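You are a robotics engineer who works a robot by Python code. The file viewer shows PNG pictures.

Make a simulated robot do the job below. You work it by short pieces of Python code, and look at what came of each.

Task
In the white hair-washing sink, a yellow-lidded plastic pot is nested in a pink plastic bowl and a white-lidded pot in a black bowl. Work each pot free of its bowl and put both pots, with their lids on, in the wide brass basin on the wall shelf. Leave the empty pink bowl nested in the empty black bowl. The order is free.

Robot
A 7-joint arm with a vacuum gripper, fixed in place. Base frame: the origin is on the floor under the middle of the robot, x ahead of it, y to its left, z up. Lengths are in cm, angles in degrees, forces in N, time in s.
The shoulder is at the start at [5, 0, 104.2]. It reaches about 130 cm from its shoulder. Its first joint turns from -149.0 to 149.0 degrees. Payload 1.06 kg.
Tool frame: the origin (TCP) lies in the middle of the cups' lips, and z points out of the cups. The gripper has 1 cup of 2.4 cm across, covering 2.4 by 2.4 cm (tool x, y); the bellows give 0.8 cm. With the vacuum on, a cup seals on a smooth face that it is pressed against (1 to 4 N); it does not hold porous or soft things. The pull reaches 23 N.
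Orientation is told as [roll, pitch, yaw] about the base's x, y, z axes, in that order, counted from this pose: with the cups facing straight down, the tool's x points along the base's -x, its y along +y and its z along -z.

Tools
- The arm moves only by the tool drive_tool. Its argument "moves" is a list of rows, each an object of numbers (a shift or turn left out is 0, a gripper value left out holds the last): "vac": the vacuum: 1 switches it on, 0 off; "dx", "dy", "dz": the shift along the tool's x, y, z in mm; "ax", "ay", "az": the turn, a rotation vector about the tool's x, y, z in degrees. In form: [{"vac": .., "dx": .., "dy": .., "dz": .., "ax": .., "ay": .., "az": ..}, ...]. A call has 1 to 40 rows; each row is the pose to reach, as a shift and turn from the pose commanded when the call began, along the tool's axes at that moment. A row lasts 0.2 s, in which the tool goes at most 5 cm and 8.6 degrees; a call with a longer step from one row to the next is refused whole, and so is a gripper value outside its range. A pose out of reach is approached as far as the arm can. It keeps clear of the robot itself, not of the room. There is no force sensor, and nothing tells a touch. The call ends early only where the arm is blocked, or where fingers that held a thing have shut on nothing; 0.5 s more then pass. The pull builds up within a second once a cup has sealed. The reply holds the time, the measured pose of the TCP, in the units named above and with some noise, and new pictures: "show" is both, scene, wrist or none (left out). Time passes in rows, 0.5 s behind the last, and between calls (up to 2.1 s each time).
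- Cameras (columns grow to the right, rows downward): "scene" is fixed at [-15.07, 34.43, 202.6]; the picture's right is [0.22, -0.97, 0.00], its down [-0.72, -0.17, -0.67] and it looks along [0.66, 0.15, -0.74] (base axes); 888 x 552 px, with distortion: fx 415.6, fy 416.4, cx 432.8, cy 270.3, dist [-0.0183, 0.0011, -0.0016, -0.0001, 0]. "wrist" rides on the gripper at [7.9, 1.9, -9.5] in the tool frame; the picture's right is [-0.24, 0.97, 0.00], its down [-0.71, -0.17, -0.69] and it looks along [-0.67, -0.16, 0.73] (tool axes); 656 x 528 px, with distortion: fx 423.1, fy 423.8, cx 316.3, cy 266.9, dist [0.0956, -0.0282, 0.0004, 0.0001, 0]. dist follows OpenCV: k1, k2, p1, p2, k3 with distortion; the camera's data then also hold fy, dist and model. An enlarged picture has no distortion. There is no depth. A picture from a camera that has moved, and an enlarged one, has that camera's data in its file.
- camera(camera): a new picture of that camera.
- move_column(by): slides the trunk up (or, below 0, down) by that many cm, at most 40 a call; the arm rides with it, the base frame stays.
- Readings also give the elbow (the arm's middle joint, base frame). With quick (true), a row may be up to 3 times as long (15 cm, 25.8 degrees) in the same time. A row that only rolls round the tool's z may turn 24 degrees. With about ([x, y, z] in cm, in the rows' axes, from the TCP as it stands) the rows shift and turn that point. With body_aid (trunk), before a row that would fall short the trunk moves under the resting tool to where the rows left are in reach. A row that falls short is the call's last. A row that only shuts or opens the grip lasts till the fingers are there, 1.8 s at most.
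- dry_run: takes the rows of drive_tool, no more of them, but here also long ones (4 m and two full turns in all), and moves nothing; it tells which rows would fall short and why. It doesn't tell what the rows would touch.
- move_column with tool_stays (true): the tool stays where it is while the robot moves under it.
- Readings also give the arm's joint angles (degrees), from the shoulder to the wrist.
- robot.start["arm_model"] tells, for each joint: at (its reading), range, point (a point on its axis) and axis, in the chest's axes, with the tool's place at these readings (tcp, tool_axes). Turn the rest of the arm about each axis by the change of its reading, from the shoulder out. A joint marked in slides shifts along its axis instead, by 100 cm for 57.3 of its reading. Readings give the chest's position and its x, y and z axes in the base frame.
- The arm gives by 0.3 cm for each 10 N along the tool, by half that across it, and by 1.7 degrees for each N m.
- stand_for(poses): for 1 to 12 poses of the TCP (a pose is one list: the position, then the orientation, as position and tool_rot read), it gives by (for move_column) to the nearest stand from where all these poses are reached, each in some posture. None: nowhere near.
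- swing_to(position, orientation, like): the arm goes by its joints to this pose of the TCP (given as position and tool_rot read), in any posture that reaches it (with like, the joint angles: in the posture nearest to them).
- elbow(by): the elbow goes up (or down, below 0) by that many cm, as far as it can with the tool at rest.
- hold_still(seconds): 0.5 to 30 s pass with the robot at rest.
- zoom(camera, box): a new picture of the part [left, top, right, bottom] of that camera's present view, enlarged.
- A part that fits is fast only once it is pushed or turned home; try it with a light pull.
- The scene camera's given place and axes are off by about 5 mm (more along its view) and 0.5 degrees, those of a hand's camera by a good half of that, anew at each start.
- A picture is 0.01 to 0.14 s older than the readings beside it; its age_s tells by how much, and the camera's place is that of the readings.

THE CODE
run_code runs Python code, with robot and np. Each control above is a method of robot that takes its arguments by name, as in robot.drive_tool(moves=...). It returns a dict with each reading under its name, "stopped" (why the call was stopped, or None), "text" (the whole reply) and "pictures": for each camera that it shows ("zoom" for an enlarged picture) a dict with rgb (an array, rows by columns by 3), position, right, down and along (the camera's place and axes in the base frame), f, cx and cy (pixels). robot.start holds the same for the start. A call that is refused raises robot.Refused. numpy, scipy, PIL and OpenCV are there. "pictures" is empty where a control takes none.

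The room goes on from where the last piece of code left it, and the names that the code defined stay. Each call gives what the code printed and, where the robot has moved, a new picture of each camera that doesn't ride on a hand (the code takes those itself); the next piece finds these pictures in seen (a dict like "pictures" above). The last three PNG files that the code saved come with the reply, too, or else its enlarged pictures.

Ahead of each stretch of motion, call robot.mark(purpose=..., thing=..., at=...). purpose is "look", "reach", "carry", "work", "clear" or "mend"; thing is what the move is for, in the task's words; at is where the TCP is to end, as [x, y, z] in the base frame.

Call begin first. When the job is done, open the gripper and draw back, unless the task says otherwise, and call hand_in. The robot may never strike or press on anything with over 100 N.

Request:
begin()

```text
The code runs in /workdir/runs/start0.
time: 0.0
position: [76.38, 6.57, 113.04]
tool_rot: [0.0, 0.0, 0.1]
joint angles: [-5.2, 111.4, 7.9, 8.7, 0.0, -111.4, 5.2]
elbow: [67.4, 5.63, 128.35]
trunk travel left (down, up): [-53.7, 17.3]
chest position: [0.04, 0.05, 104.21]
chest axes: [[1.0, 0.0, 0.0], [0.0, 1.0, -0.0001], [0.0, 0.0001, 1.0]]
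at 0 s; pictures: scene
```

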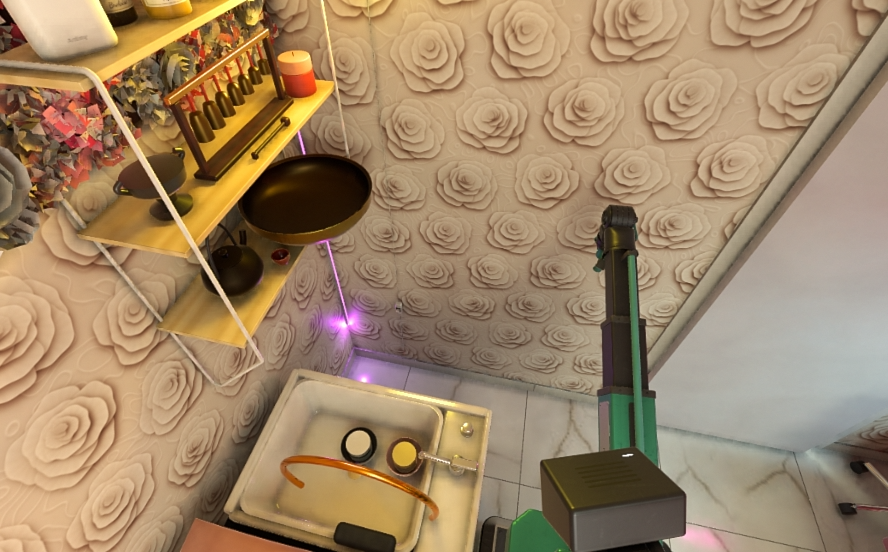

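```python
print(robot.start.keys())
for k,v in robot.start.items():
    if k!='pictures': print(k,v)
print({k:{a:b for a,b in v.items() if a!='rgb'} for k,v in robot.start['pictures'].items()})
from PIL import Image
z=robot.zoom(camera='scene',box=[320,395,470,495]); Image.fromarray(z['pictures']['zoom']['rgb']).save('z1.png'); z1=z['pictures']['zoom']
z=robot.zoom(camera='scene',box=[190,110,410,310]); Image.fromarray(z['pictures']['zoom']['rgb']).save('z2.png'); z2=z['pictures']['zoom']
w=robot.camera(camera='wrist'); Image.fromarray(w['pictures']['wrist']['rgb']).save('w0.png'); w0=w['pictures']['wrist']
print({a:b for a,b in z1.items() if a!='rgb'}, z1['rgb'].shape)
print({a:b for a,b in w0.items() if a!='rgb'})
```

```text
dict_keys(['stopped', 'text', 'time', 'position', 'tool_rot', 'joint angles', 'elbow', 'trunk travel left (down, up)', 'chest position', 'chest axes', 'pictures', 'arm_model'])
stopped None
text time: 0.0
position: [76.38, 6.57, 113.04]
tool_rot: [0.0, 0.0, 0.1]
joint angles: [-5.2, 111.4, 7.9, 8.7, 0.0, -111.4, 5.2]
elbow: [67.4, 5.63, 128.35]
trunk travel left (down, up): [-53.7, 17.3]
chest position: [0.04, 0.05, 104.21]
chest axes: [[1.0, 0.0, 0.0], [0.0, 1.0, -0.0001], [0.0, 0.0001, 1.0]]
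time 0.0
position [76.38, 6.57, 113.04]
tool_rot [0.0, 0.0, 0.1]
joint angles [-5.2, 111.4, 7.9, 8.7, 0.0, -111.4, 5.2]
elbow [67.4, 5.63, 128.35]
trunk travel left (down, up) [-53.7, 17.3]
chest position [0.04, 0.05, 104.21]
chest axes [[1.0, 0.0, 0.0], [0.0, 1.0, -0.0001], [0.0, 0.0001, 1.0]]
arm_model {'at': [-5.22, 111.4, 7.91, 8.73, 0.0, -111.4, 5.22], 'range': [[-147.0, 147.0], [38.0, 138.0], [0.0, 18.0], [0.0, 18.0], [-164.0, 164.0], [-115.0, 115.0], [-172.0, 172.0]], 'point': [[5.0, -0.01, -12.99], [5.0, -0.01, 0.01], [51.18, 4.21, 18.18], [67.16, 5.67, 24.47], [67.16, 5.67, 24.47], [76.44, 6.52, 28.12], [76.44, 6.52, 21.62]], 'axis': [[0.0, 0.0001, -1.0], [0.091, -0.9959, -0.0001], [0.9272, 0.0847, 0.3649], [0.9272, 0.0847, 0.3649], [0.9272, 0.0847, 0.3649], [0.091, -0.9959, 0.0], [0.0, 0.0, -1.0]], 'slides': [False, False, True, True, False, False, False], 'tcp': [76.44, 6.52, 8.82], 'tool_axes': [[-1.0, 0.0001, 0.0], [0.0001, 1.0, 0.0], [0.0, 0.0, -1.0]]}
{'scene': {'position': array([-15.07,  34.43, 202.6 ]), 'right': array([ 0.2234, -0.9747,  0.    ]), 'down': array([-0.7211, -0.1653, -0.6728]), 'along': array([ 0.6558,  0.1503, -0.7398]), 'f': 415.6, 'cx': 432.8, 'cy': 270.3, 'fy': 416.4, 'dist': array([-0.0183,  0.0011, -0.0016, -0.0001,  0.    ]), 'model': 'radial', 'age_s': 0.104}, 'wrist': {'position': array([ 68.51,   8.37, 122.43]), 'right': array([ 2.360e-01,  9.717e-01, -2.000e-04]), 'down': array([ 0.7088, -0.172 ,  0.6842]), 'along': array([ 0.6648, -0.1616, -0.7293]), 'f': 423.1, 'cx': 316.3, 'cy': 266.9, 'fy': 423.8, 'dist': array([ 0.0956, -0.0282,  0.0004,  0.0001,  0.    ]), 'model': 'radial', 'age_s': 0.101}}
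{'position': array([-15.07,  34.43, 202.6 ]), 'right': array([ 0.2234, -0.9747,  0.    ]), 'down': array([-0.7211, -0.1653, -0.6728]), 'along': array([ 0.6558,  0.1503, -0.7398]), 'f': 2249.1, 'cx': 650.2, 'cy': -675.8, 'age_s': 0.104} (549, 888, 3)
{'position': array([ 68.51,   8.37, 122.43]), 'right': array([ 2.360e-01,  9.717e-01, -2.000e-04]), 'down': array([ 0.7088, -0.172 ,  0.6842]), 'along': array([ 0.6648, -0.1616, -0.7293]), 'f': 423.1, 'cx': 316.3, 'cy': 266.9, 'fy': 423.8, 'dist': array([ 0.0956, -0.0282,  0.0004,  0.0001,  0.    ]), 'model': 'radial', 'age_s': 0.101}
at 0 s; pictures: z1.png, z2.png, w0.png
```

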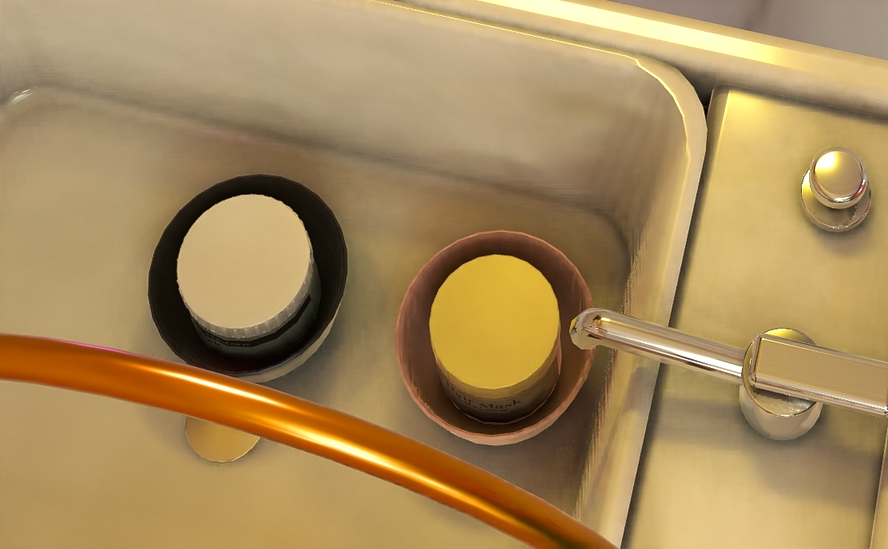

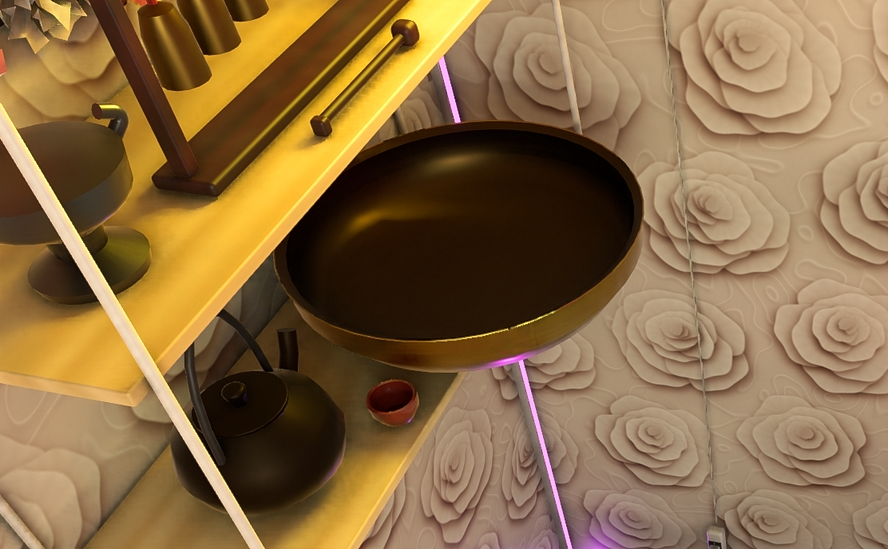

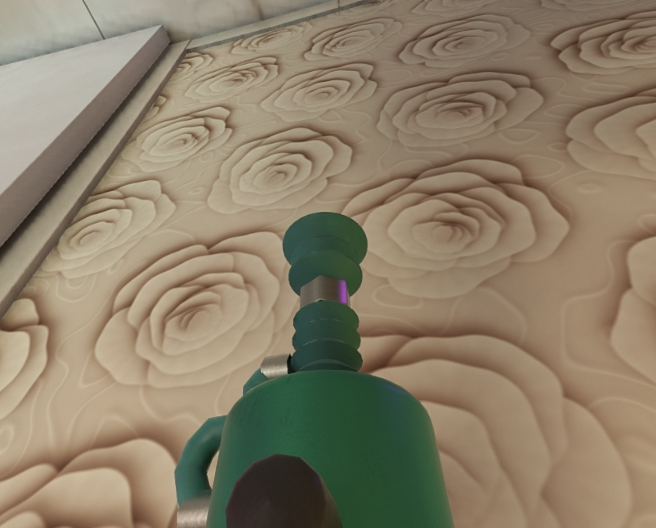

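```python
def zoom(box,name,cam='scene'):
    z=robot.zoom(camera=cam,box=box)['pictures']['zoom']; Image.fromarray(z['rgb']).save(name); return z
z3=zoom([200,350,520,552],'z3.png')
z4=zoom([0,0,450,400],'z4.png')
z5=zoom([480,180,780,552],'z5.png')
```

```text
at 0 s; pictures: z3.png, z4.png, z5.png
```

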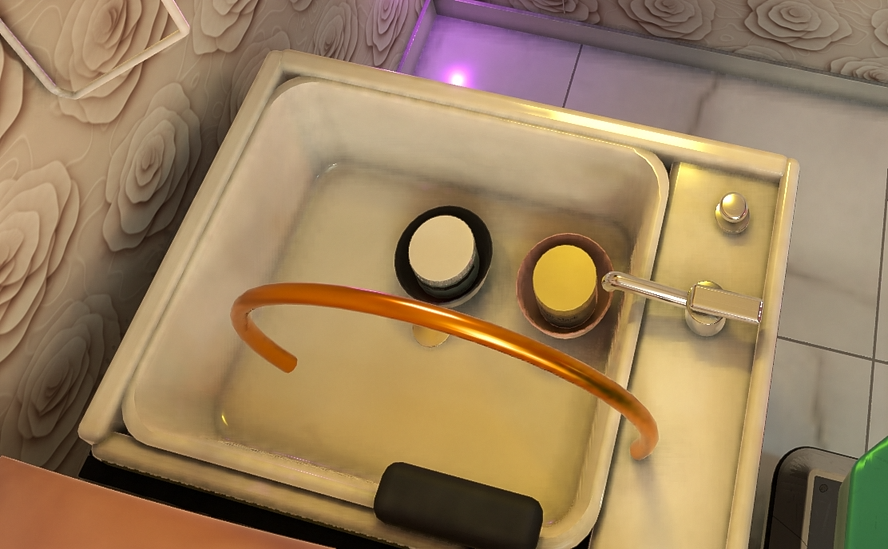

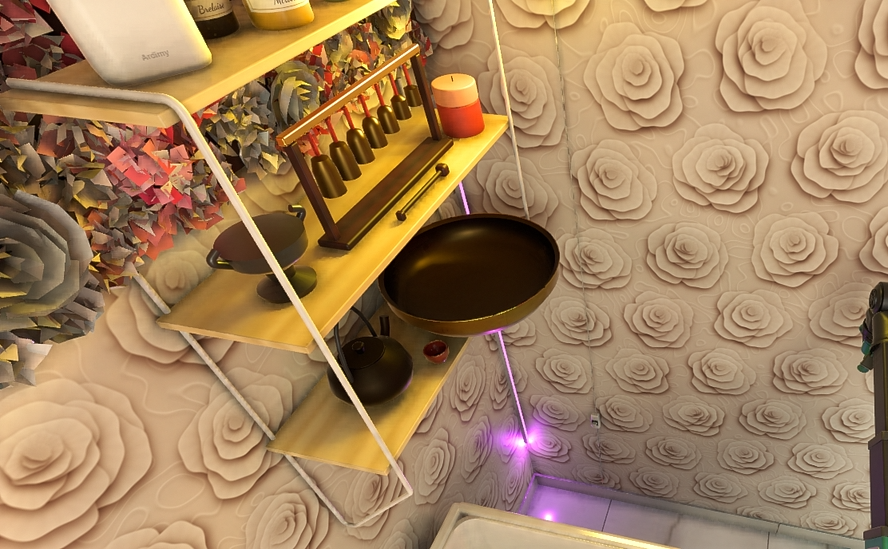

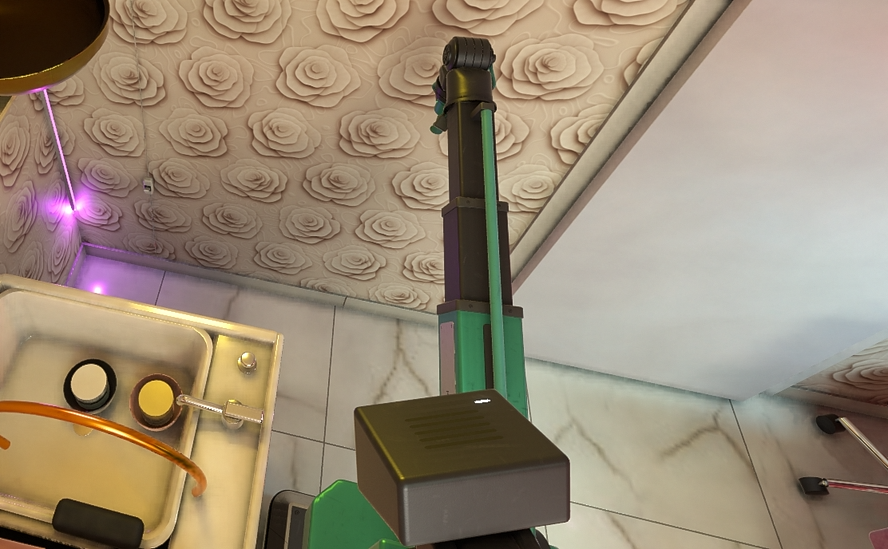

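```python
import cv2
from scipy.spatial.transform import Rotation as Rot
from scipy.optimize import least_squares
np.set_printoptions(precision=2,suppress=True)
s0=robot.start['pictures']['scene']
def KD(c):
    K=np.array([[c['f'],0,c['cx']],[0,c.get('fy',c['f']),c['cy']],[0,0,1.]]); D=np.array(c.get('dist',np.zeros(5)),float); return K,D
def ray(c,u,v):
    K,D=KD(c); x,y=cv2.undistortPoints(np.array([[[u,v]]],float),K,D)[0,0]
    return np.array(c['along'])+x*np.array(c['right'])+y*np.array(c['down'])
def hit(c,u,v,val,ax=2):
    d=ray(c,u,v); p=np.array(c['position']); return p+d*(val-p[ax])/d[ax]
def proj(c,P):
    K,D=KD(c); R=np.array([c['right'],c['down'],c['along']]); Q=(np.atleast_2d(P)-c['position'])@R.T
    return cv2.projectPoints(Q.astype(float),np.zeros(3),np.zeros(3),K,D)[0][:,0]
def tri(*obs):
    A=np.zeros((3,3));b=np.zeros(3);L=[]
    for c,u,v in obs:
        d=ray(c,u,v);d/=np.linalg.norm(d);M=np.eye(3)-np.outer(d,d);A+=M;b+=M@c['position'];L.append((M,c['position']))
    P=np.linalg.solve(A,b);return P,[round(float(np.linalg.norm(M@(P-p))),2) for M,p in L]
print('floor',hit(z3,434,14,0),hit(z3,582,44,0),hit(z3,880,105,0),hit(z3,415,70,0))
for z in (75,80,85,90):
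    print(z,'sink corners',hit(z3,275,51,z),hit(z3,797,160,z),hit(z3,80,432,z),hit(z3,748,548,z))
for y in (95,100,105,110):
    print(y,'shelf back',hit(z4,158,322,y,1),hit(z4,268,449,y,1),hit(z4,350,525,y,1))
```

```text
floor [ 92.61 103.49   0.  ] [92.76 71.55  0.  ] [92.9  11.02  0.  ] [ 79.61 102.77   0.  ]
75 sink corners [43.08 95.93 75.  ] [43.62 28.78 75.  ] [-1.3  96.29 75.  ] [ 4.19 28.31 75.  ]
80 sink corners [40.8  93.52 80.  ] [41.32 29.   80.  ] [-1.84 93.86 80.  ] [ 3.43 28.55 80.  ]
85 sink corners [38.52 91.11 85.  ] [39.02 29.22 85.  ] [-2.38 91.44 85.  ] [ 2.68 28.79 85.  ]
90 sink corners [36.24 88.7  90.  ] [36.72 29.44 90.  ] [-2.92 89.02 90.  ] [ 1.92 29.03 90.  ]
95 shelf back [ 16.5   95.   161.59] [ 16.48  95.   137.59] [ 18.55  95.   110.97]
100 shelf back [ 19.11 100.   158.2 ] [ 19.08 100.   132.22] [ 21.32 100.   103.41]
105 shelf back [ 21.72 105.   154.82] [ 21.69 105.   126.86] [ 24.1  105.    95.85]
110 shelf back [ 24.32 110.   151.43] [ 24.29 110.   121.49] [ 26.87 110.    88.28]
at 0 s; pictures: none, as the robot has not moved
```

```python
print('mid shelf',hit(z4,158,322,155.5),hit(z4,308,346,155.5),hit(z4,508,115,155.5))
print('low shelf',hit(z4,268,449,128),hit(z4,386,470,128),hit(z4,467,338,128))
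for z in (180,183,186):print('top shelf',hit(z4,178,108,z),hit(z4,395,0,z))
def circfit(P):
    A=np.c_[2*P[:,0],2*P[:,1],np.ones(len(P))];b=(P[:,:2]**2).sum(1);s=np.linalg.lstsq(A,b,rcond=None)[0]
    r=np.sqrt(s[2]+s[0]**2+s[1]**2);return s[:2],round(r,2),round(np.std(np.hypot(P[:,0]-s[0],P[:,1]-s[1])-r),3)
rim=[(275,262),(300,306),(360,333),(430,340),(510,328),(580,295),(630,245),(643,205),(625,163),(580,134),(500,120),(430,127),(370,148)]
for z in (132,135,138,141):
    print('basin',z,circfit(np.array([hit(z2,u,v,z) for u,v in rim])))
for z in (65,70,75,80):
    print(z,'yellow',hit(z1,495,321,z),'white',hit(z1,244,261,z))
for z in (85,90,95,100,105):
    print(z,'tap tip',hit(z1,585,325,z),'lever',hit(z1,760,360,z),'arch',hit(z3,450,322,z),hit(z3,240,310,z),hit(z3,650,435,z))
z6=zoom([335,418,435,482],'z6.png')
z7=zoom([400,415,500,480],'z7.png')
```

```text
mid shelf [ 21.19 103.99 155.5 ] [ 21.64  83.36 155.5 ] [ 86.35  84.28 155.5 ]
low shelf [ 21.13 103.93 128.  ] [ 21.81  83.51 128.  ] [ 51.73  83.75 128.  ]
top shelf [ 28.02  89.58 180.  ] [ 64.4   87.33 180.  ]
top shelf [ 22.3   82.26 183.  ] [ 53.85  80.31 183.  ]
top shelf [ 16.58  74.94 186.  ] [ 43.3   73.29 186.  ]
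basin 132 (array([69.33, 90.1 ]), np.float64(18.25), np.float64(0.12))
basin 135 (array([65.74, 87.73]), np.float64(17.48), np.float64(0.115))
basin 138 (array([62.16, 85.37]), np.float64(16.7), np.float64(0.11))
basin 141 (array([58.57, 83.  ]), np.float64(15.93), np.float64(0.105))
65 yellow [27.46 53.56 65.  ] white [27.44 69.16 65.  ]
70 yellow [25.91 52.86 70.  ] white [25.89 67.9  70.  ]
75 yellow [24.37 52.17 75.  ] white [24.35 66.64 75.  ]
80 yellow [22.82 51.47 80.  ] white [22.8  65.38 80.  ]
85 tap tip [22.1  46.31 85.  ] lever [22.42 37.41 85.  ] arch [14.6  60.81 85.  ] [10.96 81.78 85.  ] [ 9.35 39.17 85.  ]
90 tap tip [20.52 45.81 90.  ] lever [20.82 37.28 90.  ] arch [13.34 59.69 90.  ] [ 9.85 79.77 90.  ] [ 8.31 38.97 90.  ]
95 tap tip [18.94 45.3  95.  ] lever [19.23 37.16 95.  ] arch [12.08 58.57 95.  ] [ 8.74 77.76 95.  ] [ 7.27 38.76 95.  ]
100 tap tip [ 17.36  44.8  100.  ] lever [ 17.64  37.03 100.  ] arch [ 10.82  57.45 100.  ] [  7.64  75.74 100.  ] [  6.23  38.56 100.  ]
105 tap tip [ 15.78  44.29 105.  ] lever [ 16.04  36.9  105.  ] arch [  9.56  56.33 105.  ] [  6.53  73.73 105.  ] [  5.2   38.36 105.  ]
at 0 s; pictures: z6.png, z7.png
```

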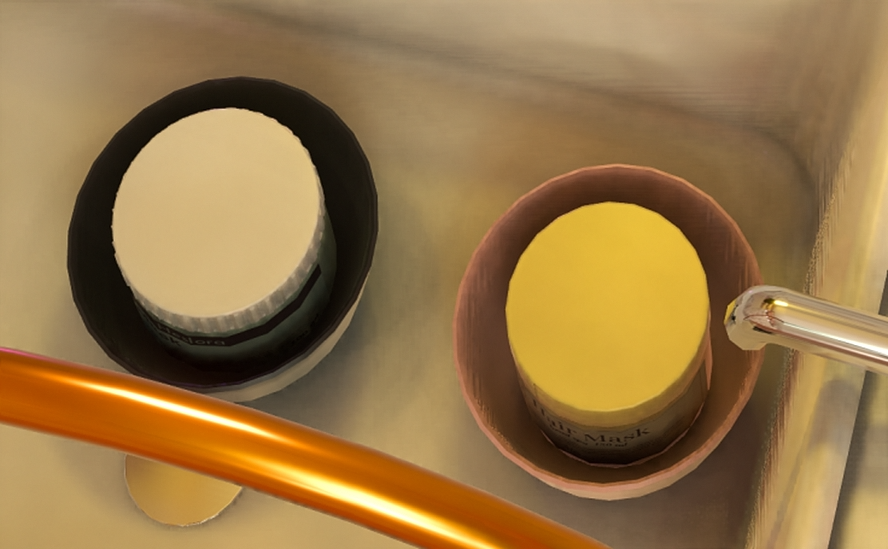

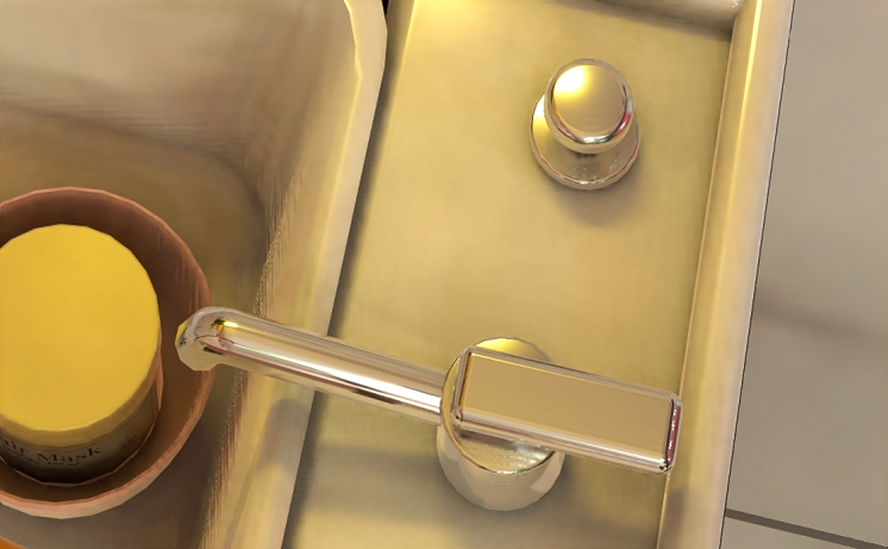

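```python
R0=np.diag([-1.,1,-1])
def RR(rpy): return Rot.from_euler('xyz',rpy,degrees=True).as_matrix()@R0
def RPY(R): return Rot.from_matrix(R@R0.T).as_euler('xyz',degrees=True)
cmd={'p':np.array([76.43,6.57,113.04]),'R':RR([0,0,0])}
def plan(wps,v=4.0,w=7.5,blend=0,ease=3,start=None):
    """wps: list of (pos,R). Returns list of (p,R) rows, eased at both ends, corners rounded over blend rows."""
    st=start or cmd
    P=[np.array(st['p'],float)]+[np.array(p,float) for p,_ in wps]; Rs=[st['R']]+[R for _,R in wps]
    T=[0]
    for i in range(len(wps)):
        a=np.degrees(Rot.from_matrix(Rs[i].T@Rs[i+1]).magnitude())
        T.append(T[-1]+max(np.linalg.norm(P[i+1]-P[i])/v,a/w,1e-3))
    from scipy.spatial.transform import Slerp
    sl=Slerp(T,Rot.from_matrix(np.array(Rs))); P=np.array(P); L=T[-1]
    n=1
    while True:
        sp=np.array([min(1,(i+1)/(ease+0.0),(n-i)/(ease+0.0)) for i in range(n)])
        if sp.sum()>=L-1e-9: break
        n+=1
    s=np.minimum(np.cumsum(sp)/sp.sum()*L,L); out=[]
    for t in s:
        h=min(blend,t,L-t); ts=np.clip(np.linspace(t-h,t+h,15),0,L)
        p=np.array([np.interp(ts,T,P[:,k]).mean() for k in range(3)])
        out.append((p,sl(ts).mean().as_matrix()))
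    return out
def rows(path,vac=None):
    out=[]
    for i,(p,R) in enumerate(path):
        d=cmd['R'].T@(p-cmd['p'])*10; a=Rot.from_matrix(cmd['R'].T@R).as_rotvec(degrees=True)
        r=dict(dx=float(d[0]),dy=float(d[1]),dz=float(d[2]),ax=float(a[0]),ay=float(a[1]),az=float(a[2]))
        if vac is not None: r['vac']=vac
        out.append(r)
    return out
last=None
def go(path,vac=None,show='none',**kw):
    global last
    r=robot.drive_tool(moves=rows(path,vac),show=show,**kw); last=r
    print(r['text'])
    if r['stopped']:
        print('STOPPED',r['stopped']); cmd['p']=np.array(r['position']); cmd['R']=RR(r['tool_rot'])
    else: cmd['p'],cmd['R']=path[-1][0].copy(),path[-1][1].copy()
    print('cmd',cmd['p'],RPY(cmd['R']))
    return r
def cam(name,which='wrist'):
    c=robot.camera(camera=which)['pictures'][which]; Image.fromarray(c['rgb']).save(name); return c
print(robot.stand_for(poses=[[26,68,70,0,0,130],[26,53,62,0,0,130],[60,79,138,0,0,130],[68,79,138,0,0,130]])['text'])
print(robot.stand_for(poses=[[68,79,146,0,0,130]])['text'])
z8=zoom([575,195,665,290],'z8.png')
```

```text
by: None
by: None
at 0 s; pictures: scene, z8.png
```

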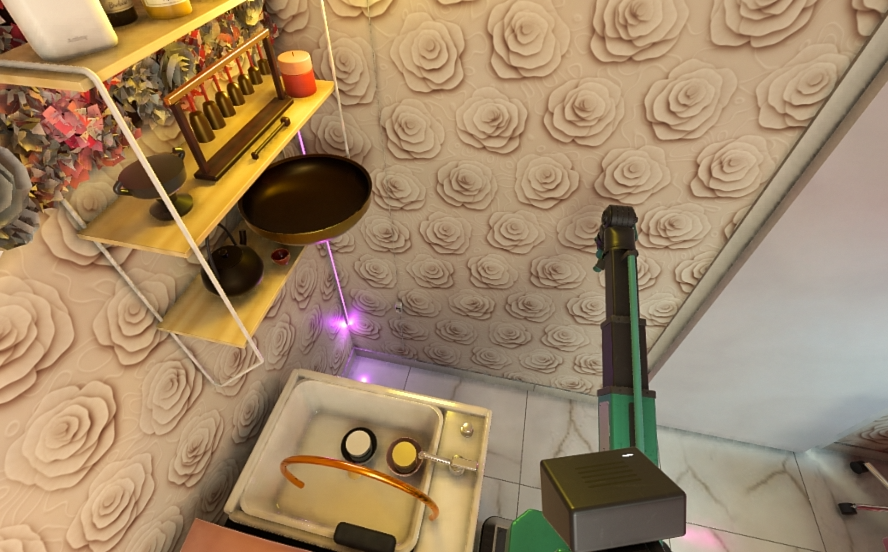

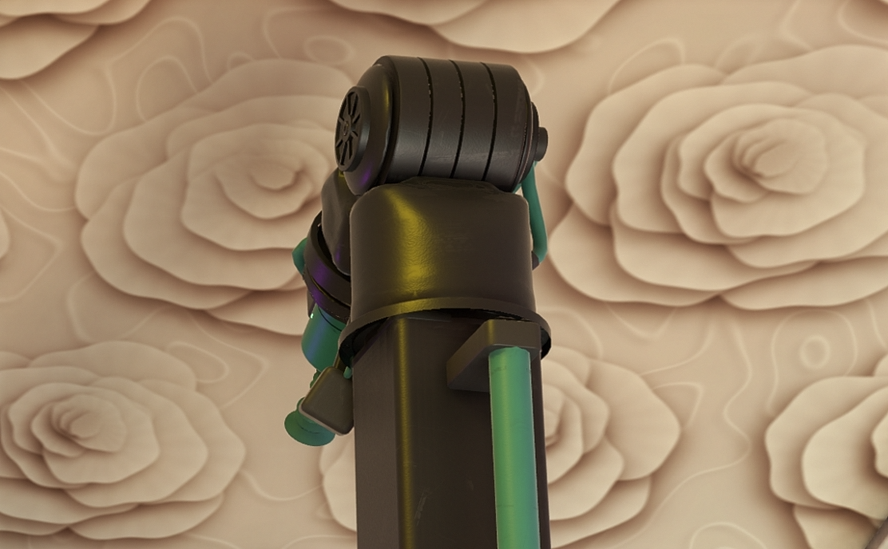

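```python
def ik(p,R=None,zs=121.5):
    R=RR([0,0,0]) if R is None else R
    wv=np.array(p)-19.3*R[:,2]-np.array([5,0,zs]); L=np.linalg.norm(wv)
    return dict(az=round(np.degrees(np.arctan2(wv[1],wv[0])),1),el=round(np.degrees(np.arcsin(wv[2]/L)),1),L=round(L,1),j6=round(np.degrees(np.arccos(wv@R[:,2]/L)),1))
for p in ([26,68,70],[26,53,62],[26,53,70],[60,79,138],[68,79,138],[60,79,146],[55,70,146],[64,80,136],[66,87,136]):
    print(p,ik(p),robot.stand_for(poses=[p+[0,0,130]])['text'])
print(proj(z8,[[76.44,6.57,113.04],[76.44,6.57,132.3],[68.51,8.37,122.43]]),z8['f'])
```

```text
[26, 68, 70] {'az': np.float64(72.8), 'el': np.float64(-24.3), 'L': np.float64(78.1), 'j6': np.float64(65.7)} by: 0.0
[26, 53, 62] {'az': np.float64(68.4), 'el': np.float64(-35.2), 'L': np.float64(69.8), 'j6': np.float64(54.8)} by: 0.0
[26, 53, 70] {'az': np.float64(68.4), 'el': np.float64(-29.5), 'L': np.float64(65.5), 'j6': np.float64(60.5)} by: 0.0
[60, 79, 138] {'az': np.float64(55.2), 'el': np.float64(20.4), 'L': np.float64(102.7), 'j6': np.float64(110.4)} by: None
[68, 79, 138] {'az': np.float64(51.4), 'el': np.float64(19.5), 'L': np.float64(107.2), 'j6': np.float64(109.5)} by: None
[60, 79, 146] {'az': np.float64(55.2), 'el': np.float64(24.5), 'L': np.float64(105.8), 'j6': np.float64(114.5)} by: None
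[55, 70, 146] {'az': np.float64(54.5), 'el': np.float64(27.0), 'L': np.float64(96.5), 'j6': np.float64(117.0)} by: None
[64, 80, 136] {'az': np.float64(53.6), 'el': np.float64(18.8), 'L': np.float64(105.0), 'j6': np.float64(108.8)} by: None
[66, 87, 136] {'az': np.float64(55.0), 'el': np.float64(17.6), 'L': np.float64(111.5), 'j6': np.float64(107.6)} by: None
[[293.87 412.1 ]
 [417.24 121.41]
 [317.88 390.23]] 2394.7
at 0 s; pictures: scene
```

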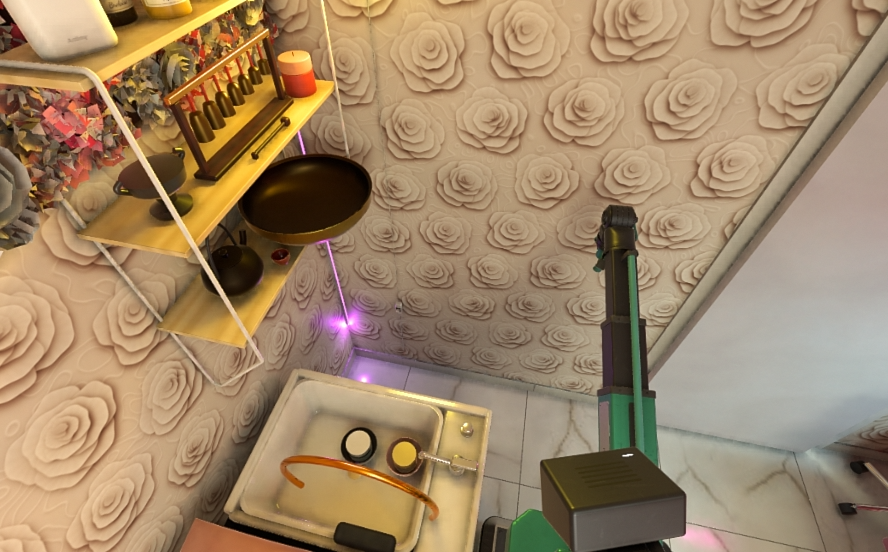

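```python
def dry(poses):
    return robot.dry_run(moves=rows(poses))['text']
for p in ([60,79,138],[68,79,138],[60,79,146],[64,80,136]):
    q=np.array(p)-[0,0,17.3]
    print(p,dry([(q,RR([0,0,130]))]))
print(dry([(np.array([60,79,138]),RR([0,0,130]))]))
for z in (120,124,128,132,136):
    print(z,robot.stand_for(poses=[[62,79,z,0,0,130]])['text'],robot.stand_for(poses=[[62,79,z,0,0,60]])['text'])
```

```text
[60, 79, 138] would fall short: row 1 (row 1: the arm would meet the robot's body; short by 71.7 cm and 125.0 degrees; another posture of the arm reaches the last pose; with body_aid the robot looks for a place from which the rows are in reach)
[68, 79, 138] would fall short: row 1 (row 1: the arm would meet the robot's body; short by 69.7 cm and 124.0 degrees; another posture of the arm reaches the last pose; with body_aid the robot looks for a place from which the rows are in reach)
[60, 79, 146] would fall short: row 1 (row 1: the arm would meet the robot's body; short by 74.0 cm and 127.0 degrees; another posture of the arm reaches the last pose; with body_aid the robot looks for a place from which the rows are in reach)
[64, 80, 136] would fall short: row 1 (row 1: the arm would meet the robot's body; short by 70.9 cm and 124.0 degrees; another posture of the arm reaches the last pose; with body_aid the robot looks for a place from which the rows are in reach)
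would fall short: row 1 (row 1: the arm would meet the robot's body; short by 77.0 cm and 128.0 degrees; the last pose is in reach with the trunk moved by 10.0 cm; with body_aid the robot looks for a place from which the rows are in reach)
120 by: 10.0 by: 10.0
124 by: 10.0 by: 10.0
128 by: 10.0 by: 10.0
132 by: 10.0 by: 10.0
136 by: None by: None
at 0 s; pictures: scene
```

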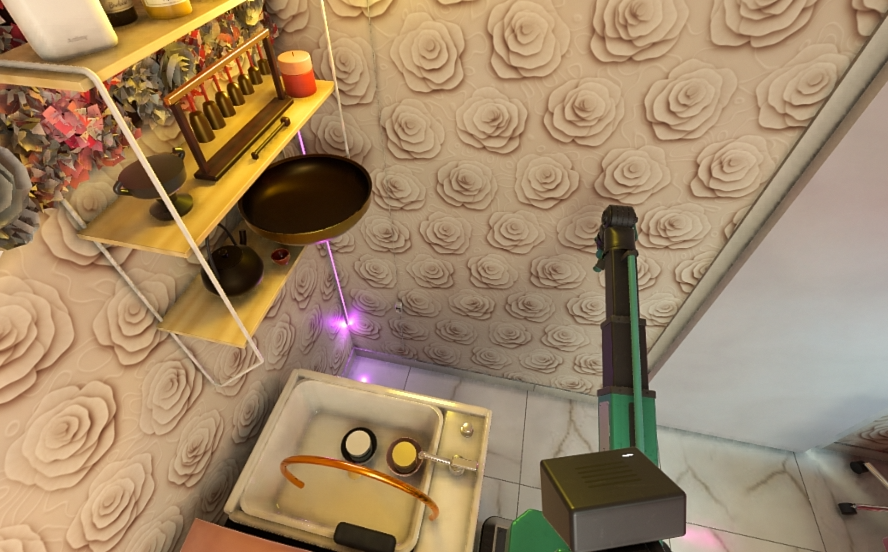

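```python
p0=cmd['p']
for yaw in (-120,-60,-30,10,30,60,120):
    print('yaw',yaw,dry([(p0,RR([0,0,yaw]))]))
for yaw in (-120,-90,-60,-30,0,15,30,45,60,75,90,120):
    print('up',yaw,dry([(p0-[0,0,10],RR([0,0,0])),(p0-[0,0,10],RR([0,0,yaw])),(p0+[0,0,10],RR([0,0,yaw]))])[:140])
```

```text
yaw -120 every row is in reach
yaw -60 every row is in reach
yaw -30 every row is in reach
yaw 10 would fall short: row 1 (row 1: the arm would meet the robot's body; short by 0.0 cm and 3.0 degrees; the last pose is in reach with the trunk moved by 5.0 cm; with body_aid the robot looks for a place from which the rows are in reach)
yaw 30 would fall short: row 1 (row 1: the arm would meet the robot's body; short by 0.0 cm and 23.0 degrees; the last pose is in reach with the trunk moved by 5.0 cm; with body_aid the robot looks for a place from which the rows are in reach)
yaw 60 would fall short: row 1 (row 1: the arm would meet the robot's body; short by 0.0 cm and 53.0 degrees; another posture of the arm reaches the last pose; with body_aid the robot looks for a place from which the rows are in reach)
yaw 120 would fall short: row 1 (row 1: the arm would meet the robot's body; short by 0.0 cm and 113.0 degrees; another posture of the arm reaches the last pose; with body_aid the robot looks for a place from which the rows are in reach)
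up -120 would fall short: row 3 (row 3: joint 6 at its end (1 is at the shoulder); short by 3.5 cm and 1.0 degrees; the last pose is in reach with t
up -90 would fall short: row 3 (row 3: joint 6 at its end (1 is at the shoulder); short by 3.7 cm and 1.0 degrees; the last pose is in reach with t
up -60 would fall short: row 3 (row 3: joint 6 at its end (1 is at the shoulder); short by 3.6 cm and 1.0 degrees; the last pose is in reach with t
up -30 would fall short: row 3 (row 3: joint 6 at its end (1 is at the shoulder); short by 3.4 cm and 1.0 degrees; the last pose is in reach with t
up 0 would fall short: row 3 (row 3: the arm would meet the robot's body; short by 9.4 cm and 0.0 degrees; the last pose is in reach with the tru
up 15 would fall short: row 3 (row 3: the arm would meet the robot's body; short by 10.8 cm and 0.0 degrees; the last pose is in reach with the tr
up 30 would fall short: row 3 (row 3: the arm would meet the robot's body; short by 11.1 cm and 0.0 degrees; the last pose is in reach with the tr
up 45 would fall short: row 3 (row 3: the arm would meet the robot's body; short by 9.7 cm and 0.0 degrees; the last pose is in reach with the tru
up 60 would fall short: row 3 (row 3: joint 6 at its end (1 is at the shoulder); short by 3.6 cm and 1.0 degrees; the last pose is in reach with t
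up 75 would fall short: row 3 (row 3: joint 6 at its end (1 is at the shoulder); short by 3.7 cm and 1.0 degrees; the last pose is in reach with t
up 90 would fall short: row 3 (row 3: joint 6 at its end (1 is at the shoulder); short by 3.7 cm and 1.0 degrees; the last pose is in reach with t
up 120 would fall short: row 3 (row 3: joint 6 at its end (1 is at the shoulder); short by 3.5 cm and 1.0 degrees; the last pose is in reach with t
at 0 s; pictures: scene
```

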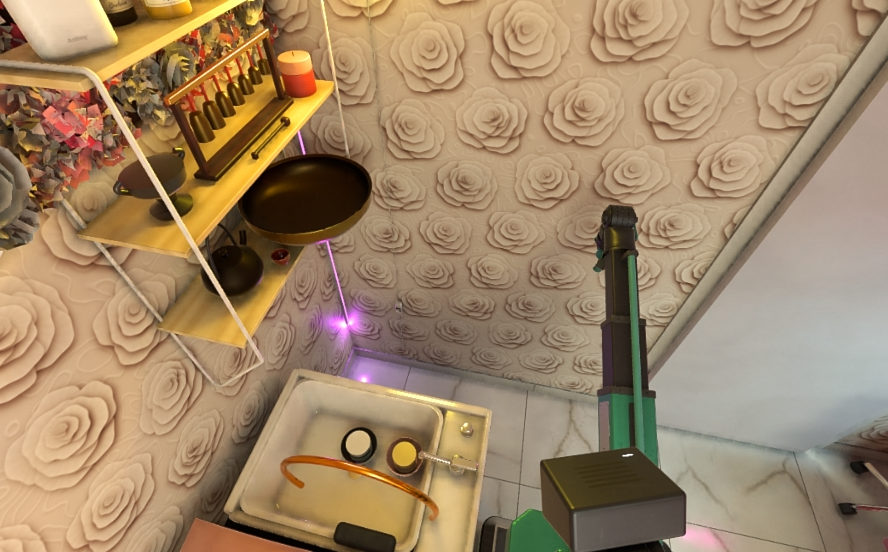

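```python
robot.mark(purpose='reach',thing='white-lidded pot',at=[26,68,70])
r=robot.move_column(by=17.2,tool_stays=True); print(r['text'])
cmd['p']=np.array(r['position']); cmd['R']=RR(r['tool_rot'])
path=plan([([47,40,106],RR([0,0,128]))],v=4.5,w=8.3)
t=dry(path); print(len(path),t)
if t.startswith('every'):
    go(path); w1=cam('w1.png')
```

```text
time: 3.0
position: [76.48, 6.53, 113.08]
tool_rot: [0.0, 0.0, 0.1]
joint angles: [-5.2, 98.7, 6.6, 7.4, 0.0, -98.7, 5.2]
elbow: [66.53, 5.94, 130.95]
trunk travel left (down, up): [-70.9, 0.1]
chest position: [-0.03, 0.03, 121.31]
chest axes: [[1.0, 0.0, 0.0], [0.0, 1.0, 0.0], [0.0, 0.0, 1.0]]
18 every row is in reach
time: 7.1
position: [46.95, 40.05, 105.99]
tool_rot: [0.0, 0.1, 128.0]
joint angles: [-43.8, 93.9, 2.5, 3.3, -0.1, -93.9, -84.3]
elbow: [39.58, 33.14, 124.6]
joints allow a turn about the tool's z of: [250.0, -80.0]
trunk travel left (down, up): [-70.9, 0.1]
chest position: [-0.03, 0.04, 121.3]
chest axes: [[1.0, 0.0, 0.0], [0.0, 1.0, 0.0], [0.0, 0.0, 1.0]]
cmd [ 47.  40. 106.] [  0.   0. 128.]
at 7 s; pictures: scene, w1.png
```

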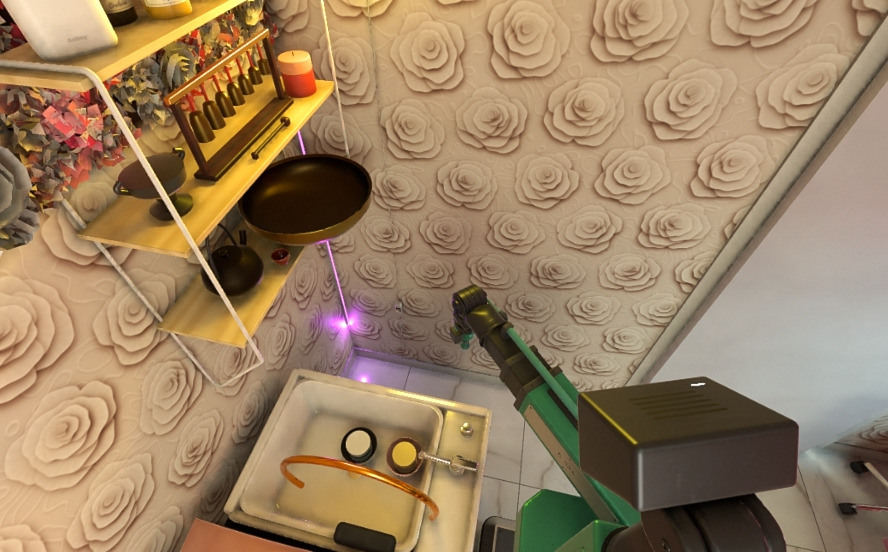

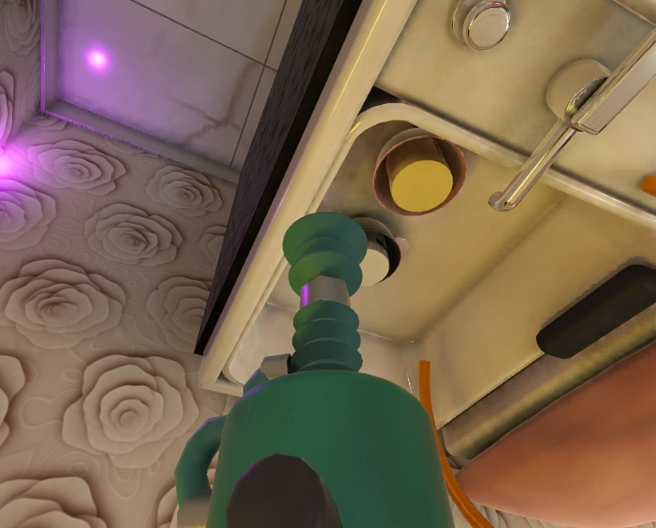

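```python
wz1=zoom([340,100,540,300],'wz1.png','wrist')
wz2=zoom([440,0,656,215],'wz2.png','wrist')
z9=zoom([430,275,570,420],'z9.png')
print('yellow',tri((z1,495,321),(w1,422,185)))
print('knob',tri((z7,589,103),(w1,489,27)))
print('sink corner',tri((z3,275,53),(w1,202,387)))
print('floor corner',tri((z3,434,14),(w1,58,99)))
print('arch end',tri((z3,290,368),(w1,424,362)),tri((z3,640,455),(w1,645,184)))
print('tap tip',tri((z7,190,340),(w1,497,200)))
```

```text
yellow (array([26.2 , 53.22, 69.48]), [0.3, 0.3])
knob (array([34.71, 35.47, 79.34]), [0.26, 0.26])
sink corner (array([41.53, 94.26, 78.89]), [0.5, 0.5])
floor corner (array([ 92.61, 103.47,   0.57]), [0.3, 0.3])
arch end (array([ 9.45, 78.65, 74.77]), [0.64, 0.64]) (array([ 9.28, 40.67, 76.43]), [0.57, 0.57])
tap tip (array([23.63, 47.29, 79.36]), [0.17, 0.17])
at 7 s; pictures: wz1.png, wz2.png, z9.png
```

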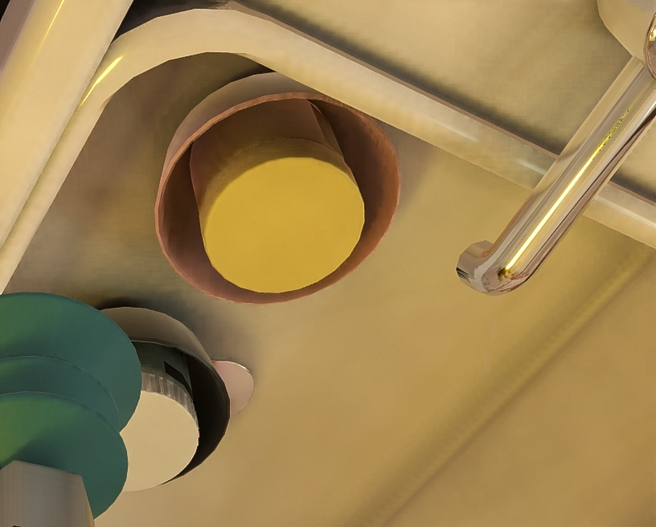

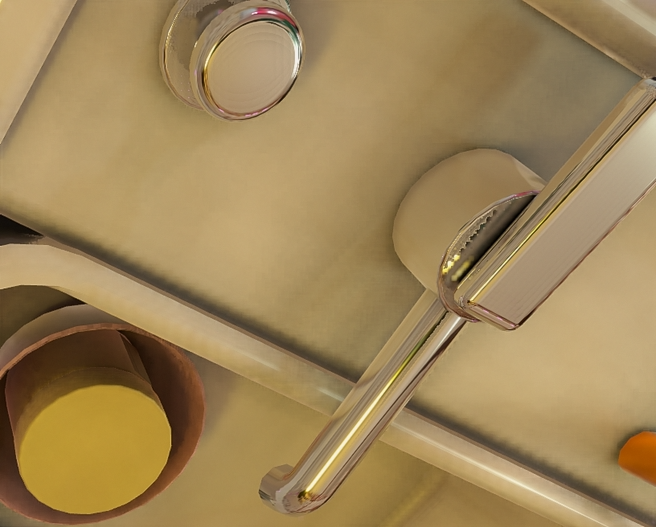

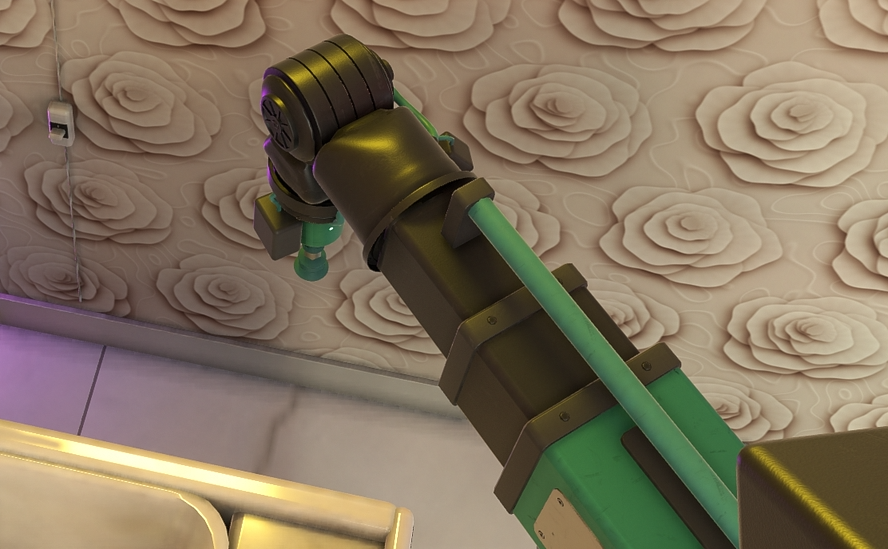

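```python
archs=[(292,366),(265,345),(245,325),(241,310),(255,298),(290,293),(340,296),(400,308),(450,323),(500,340),(550,362),(600,388),(635,412),(649,435),(641,455)]
A=np.array(archs,float)
from scipy.interpolate import splprep,splev
tck,_=splprep(A.T,s=0); AA=np.array(splev(np.linspace(0,1,300),tck)).T
for q in [(424,364),(426,400),(437,450),(455,492),(477,525)]:
    res=[tri((z3,u,v),(w1,*q)) for u,v in AA[:120]]
    good=[(r[0],r[1][0]) for r in res if abs(r[1][0]-0.6)<0.06]
    print(q,good[:6])
print(np.array([hit(z3,u,v,9.4,0) for u,v in archs]))
print('lever',tri((z7,470,352),(wz2,470,303)),tri((z7,461,418),(wz2,516,327)))
print('spout top',tri((z7,222,325),(wz2,305,495)))
print('collar',hit(z9,525,422,128.5),hit(z9,667,343,128.5),hit(z9,455,322,128),hit(z9,570,263,128))
print(proj(z9,[[46.95,40.05,106],[46.95,40.05,125.3],w1['position']]))
z10=zoom([440,280,530,360],'z10.png')
```

```text
(424, 364) [(array([ 9.66, 78.52, 75.29]), 0.63), (array([ 9.84, 80.  , 75.29]), 0.6), (array([15.12, 73.96, 80.52]), 0.65), (array([15.18, 73.81, 80.58]), 0.58), (array([15.92, 71.39, 81.47]), 0.57), (array([15.96, 71.24, 81.53]), 0.64)]
(426, 400) [(array([ 9.69, 79.83, 80.93]), 0.64), (array([ 9.7 , 79.95, 80.92]), 0.56), (array([ 9.97, 81.27, 81.07]), 0.63), (array([13.47, 77.13, 84.05]), 0.64), (array([13.54, 76.97, 84.1 ]), 0.58), (array([14.65, 74.08, 85.13]), 0.56)]
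(437, 450) [(array([ 9.58, 80.01, 88.38]), 0.6), (array([12.55, 76.55, 90.35]), 0.54), (array([12.62, 76.4 , 90.4 ]), 0.59), (array([12.68, 76.26, 90.44]), 0.64)]
(455, 492) [(array([ 9.34, 78.57, 94.09]), 0.63), (array([ 9.43, 78.53, 94.15]), 0.58), (array([ 9.53, 78.47, 94.2 ]), 0.55), (array([10.61, 77.24, 94.76]), 0.55), (array([10.7, 77.1, 94.8]), 0.57), (array([10.79, 76.96, 94.85]), 0.6)]
(477, 525) [(array([ 8.6 , 77.01, 97.99]), 0.61), (array([ 8.7 , 76.95, 98.04]), 0.57), (array([ 8.8 , 76.88, 98.08]), 0.55), (array([ 9.55, 76.07, 98.4 ]), 0.54), (array([ 9.66, 75.93, 98.44]), 0.55), (array([ 9.75, 75.8 , 98.47]), 0.57)]
[[  9.4   78.14  74.2 ]
 [  9.4   79.52  80.54]
 [  9.4   79.96  86.74]
 [  9.4   78.82  92.14]
 [  9.4   75.83  97.67]
 [  9.4   71.27 102.21]
 [  9.4   65.99 105.15]
 [  9.4   60.49 106.04]
 [  9.4   56.23 105.33]
 [  9.4   52.04 104.02]
 [  9.4   47.91 101.18]
 [  9.4   43.68  96.95]
 [  9.4   40.6   91.84]
 [  9.4   39.27  84.65]
 [  9.4   40.05  75.46]]
lever (array([24.59, 37.92, 81.73]), [0.27, 0.27]) (array([22.49, 37.87, 81.69]), [0.32, 0.32])
spout top (array([23.83, 46.31, 81.17]), [0.32, 0.32])
collar [ 24.93  26.05 128.5 ] [ 31.13  19.11 128.5 ] [ 30.19  30.14 128.  ] [ 35.29  24.35 128.  ]
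[[305.31 250.4 ]
 [322.12  83.02]
 [430.16 155.77]]
at 7 s; pictures: z10.png
```

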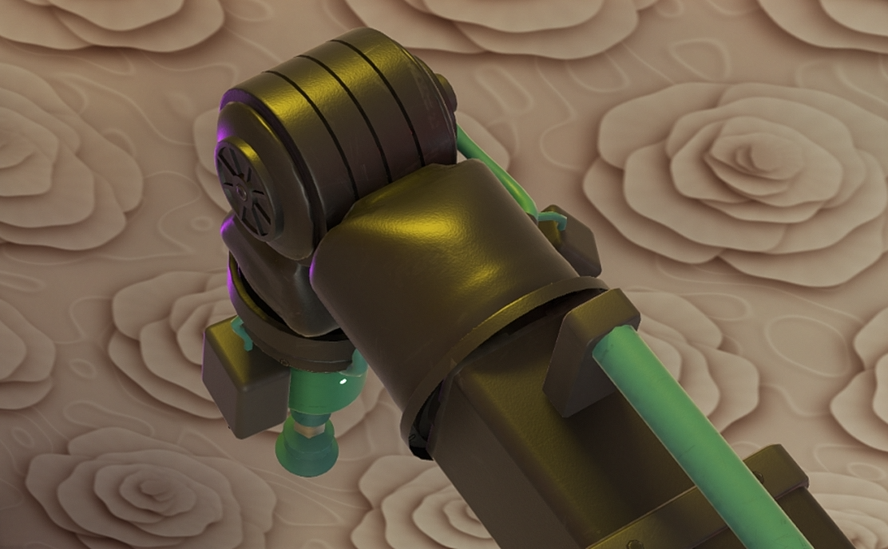

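```python
from scipy.ndimage import map_coordinates,gaussian_filter
def circ(C,r,th): return np.c_[C[0]+r*np.cos(th),C[1]+r*np.sin(th),np.full(len(th),C[2])]
def fitc(obs,x0,zfix=None):
    def f(x):
        z=x[2] if zfix is None else zfix
        o=[]
        for c,pts in obs:
            P=np.array([hit(c,u,v,z) for u,v in pts]); o.append(np.hypot(P[:,0]-x[0],P[:,1]-x[1])-x[3])
        return np.concatenate(o)
    s=least_squares(f,x0,loss='soft_l1',f_scale=0.2); return s.x,round(float(np.std(s.fun)),3)
yl_s=[(608,202),(660,214),(700,262),(710,315),(695,370),(660,399),(610,412),(560,400),(520,362),(506,310),(520,255),(560,216)]
wl_s=[(232,108),(280,121),(315,160),(323,205),(305,262),(262,302),(205,318),(155,305),(120,265),(112,220),(130,165),(175,122)]
pk_s=[(615,164),(690,183),(745,240),(757,385),(715,455),(660,484),(605,490),(530,472),(478,420),(454,335),(475,250),(540,183)]
bk_s=[(240,76),(310,94),(360,145),(379,215),(360,295),(310,355),(245,388),(130,372),(85,320),(67,255),(90,165),(160,97)]
yl_w=[(300,157),(340,170),(362,200),(363,232),(340,268),(300,289),(265,292),(228,280),(205,250),(203,218),(222,183),(258,162)]
pk_w=[(300,92),(355,106),(390,140),(401,180),(387,235),(340,282),(265,304),(205,290),(165,252),(154,205),(172,152),(230,106)]
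wl_w=[(150,392),(180,404),(197,430),(194,455),(175,479),(140,490)]
print('yl',fitc([(z6,yl_s),(wz1,yl_w)],[26,53,70,4]))
print('pk',fitc([(z6,pk_s),(wz1,pk_w)],[26,53,67,6]))
print('wl',fitc([(z6,wl_s),(wz1,wl_w)],[26,68,70,4]))
for z in (69,69.5,70):
  print(z,'yl',fitc([(z6,yl_s)],[26,53,z,4],z),fitc([(wz1,yl_w)],[26,53,z,4],z))
  print(z,'wl',fitc([(z6,wl_s)],[26,68,z,4],z),fitc([(wz1,wl_w)],[26,68,z,4],z))
print('bk',fitc([(z6,bk_s)],[26,68,66,6],66),fitc([(z6,pk_s)],[26,53,66,6],66))
```

```text
yl (array([26.17, 53.3 , 69.73,  3.79]), 0.325)
pk (array([26.15, 53.36, 67.74,  5.86]), 0.312)
wl (array([25.9 , 67.92, 70.33,  3.77]), 0.321)
69 yl (array([26.23, 52.98, 69.  ,  3.75]), 0.076) (array([25.96, 54.03, 69.  ,  3.85]), 0.089)
69 wl (array([26.25, 68.13, 69.  ,  3.89]), 0.027) (array([25.8 , 69.6 , 69.  ,  3.93]), 0.064)
69.5 yl (array([26.07, 52.91, 69.5 ,  3.73]), 0.076) (array([26.22, 53.8 , 69.15,  3.8 ]), 0.088)
69.5 wl (array([26.09, 68.  , 69.5 ,  3.87]), 0.027) (array([26.06, 69.2 , 69.5 ,  3.89]), 0.063)
70 yl (array([25.92, 52.84, 70.02,  3.72]), 0.076) (array([26.48, 53.56, 70.32,  3.76]), 0.087)
70 wl (array([25.94, 67.88, 69.99,  3.86]), 0.027) (array([26.33, 68.8 , 70.  ,  3.85]), 0.063)
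bk (array([26.56, 68.44, 66.37,  5.89]), 0.036) (array([26.55, 53.12, 66.  ,  5.9 ]), 0.079)
at 7 s; pictures: none, as the robot has not moved
```

```python
Rw=RR([0,0,128])
robot.mark(purpose='reach',thing='white-lidded pot',at=[26.5,68.5,70.0])
path=plan([([27,67.8,87],Rw),([26.5,68.5,77],Rw)],v=4.5,blend=1.5)
t=dry(path); print(len(path),t)
if t.startswith('every'):
    go(path); w2=cam('w2.png'); z11=zoom([300,380,450,490],'z11.png')
```

```text
13 every row is in reach
time: 10.1
position: [26.4, 68.58, 77.1]
tool_rot: [0.0, 0.0, 127.9]
joint angles: [-72.6, 70.9, 7.7, 8.4, 0.0, -70.9, -55.3]
elbow: [23.51, 59.49, 99.76]
joints allow a turn about the tool's z of: [220.0, -110.0]
trunk travel left (down, up): [-70.9, 0.1]
chest position: [-0.04, 0.05, 121.3]
chest axes: [[1.0, 0.0, 0.0], [0.0, 1.0, -0.0002], [0.0, 0.0002, 1.0]]
cmd [26.5 68.5 77. ] [  0.   0. 128.]
at 10 s; pictures: scene, w2.png, z11.png
```

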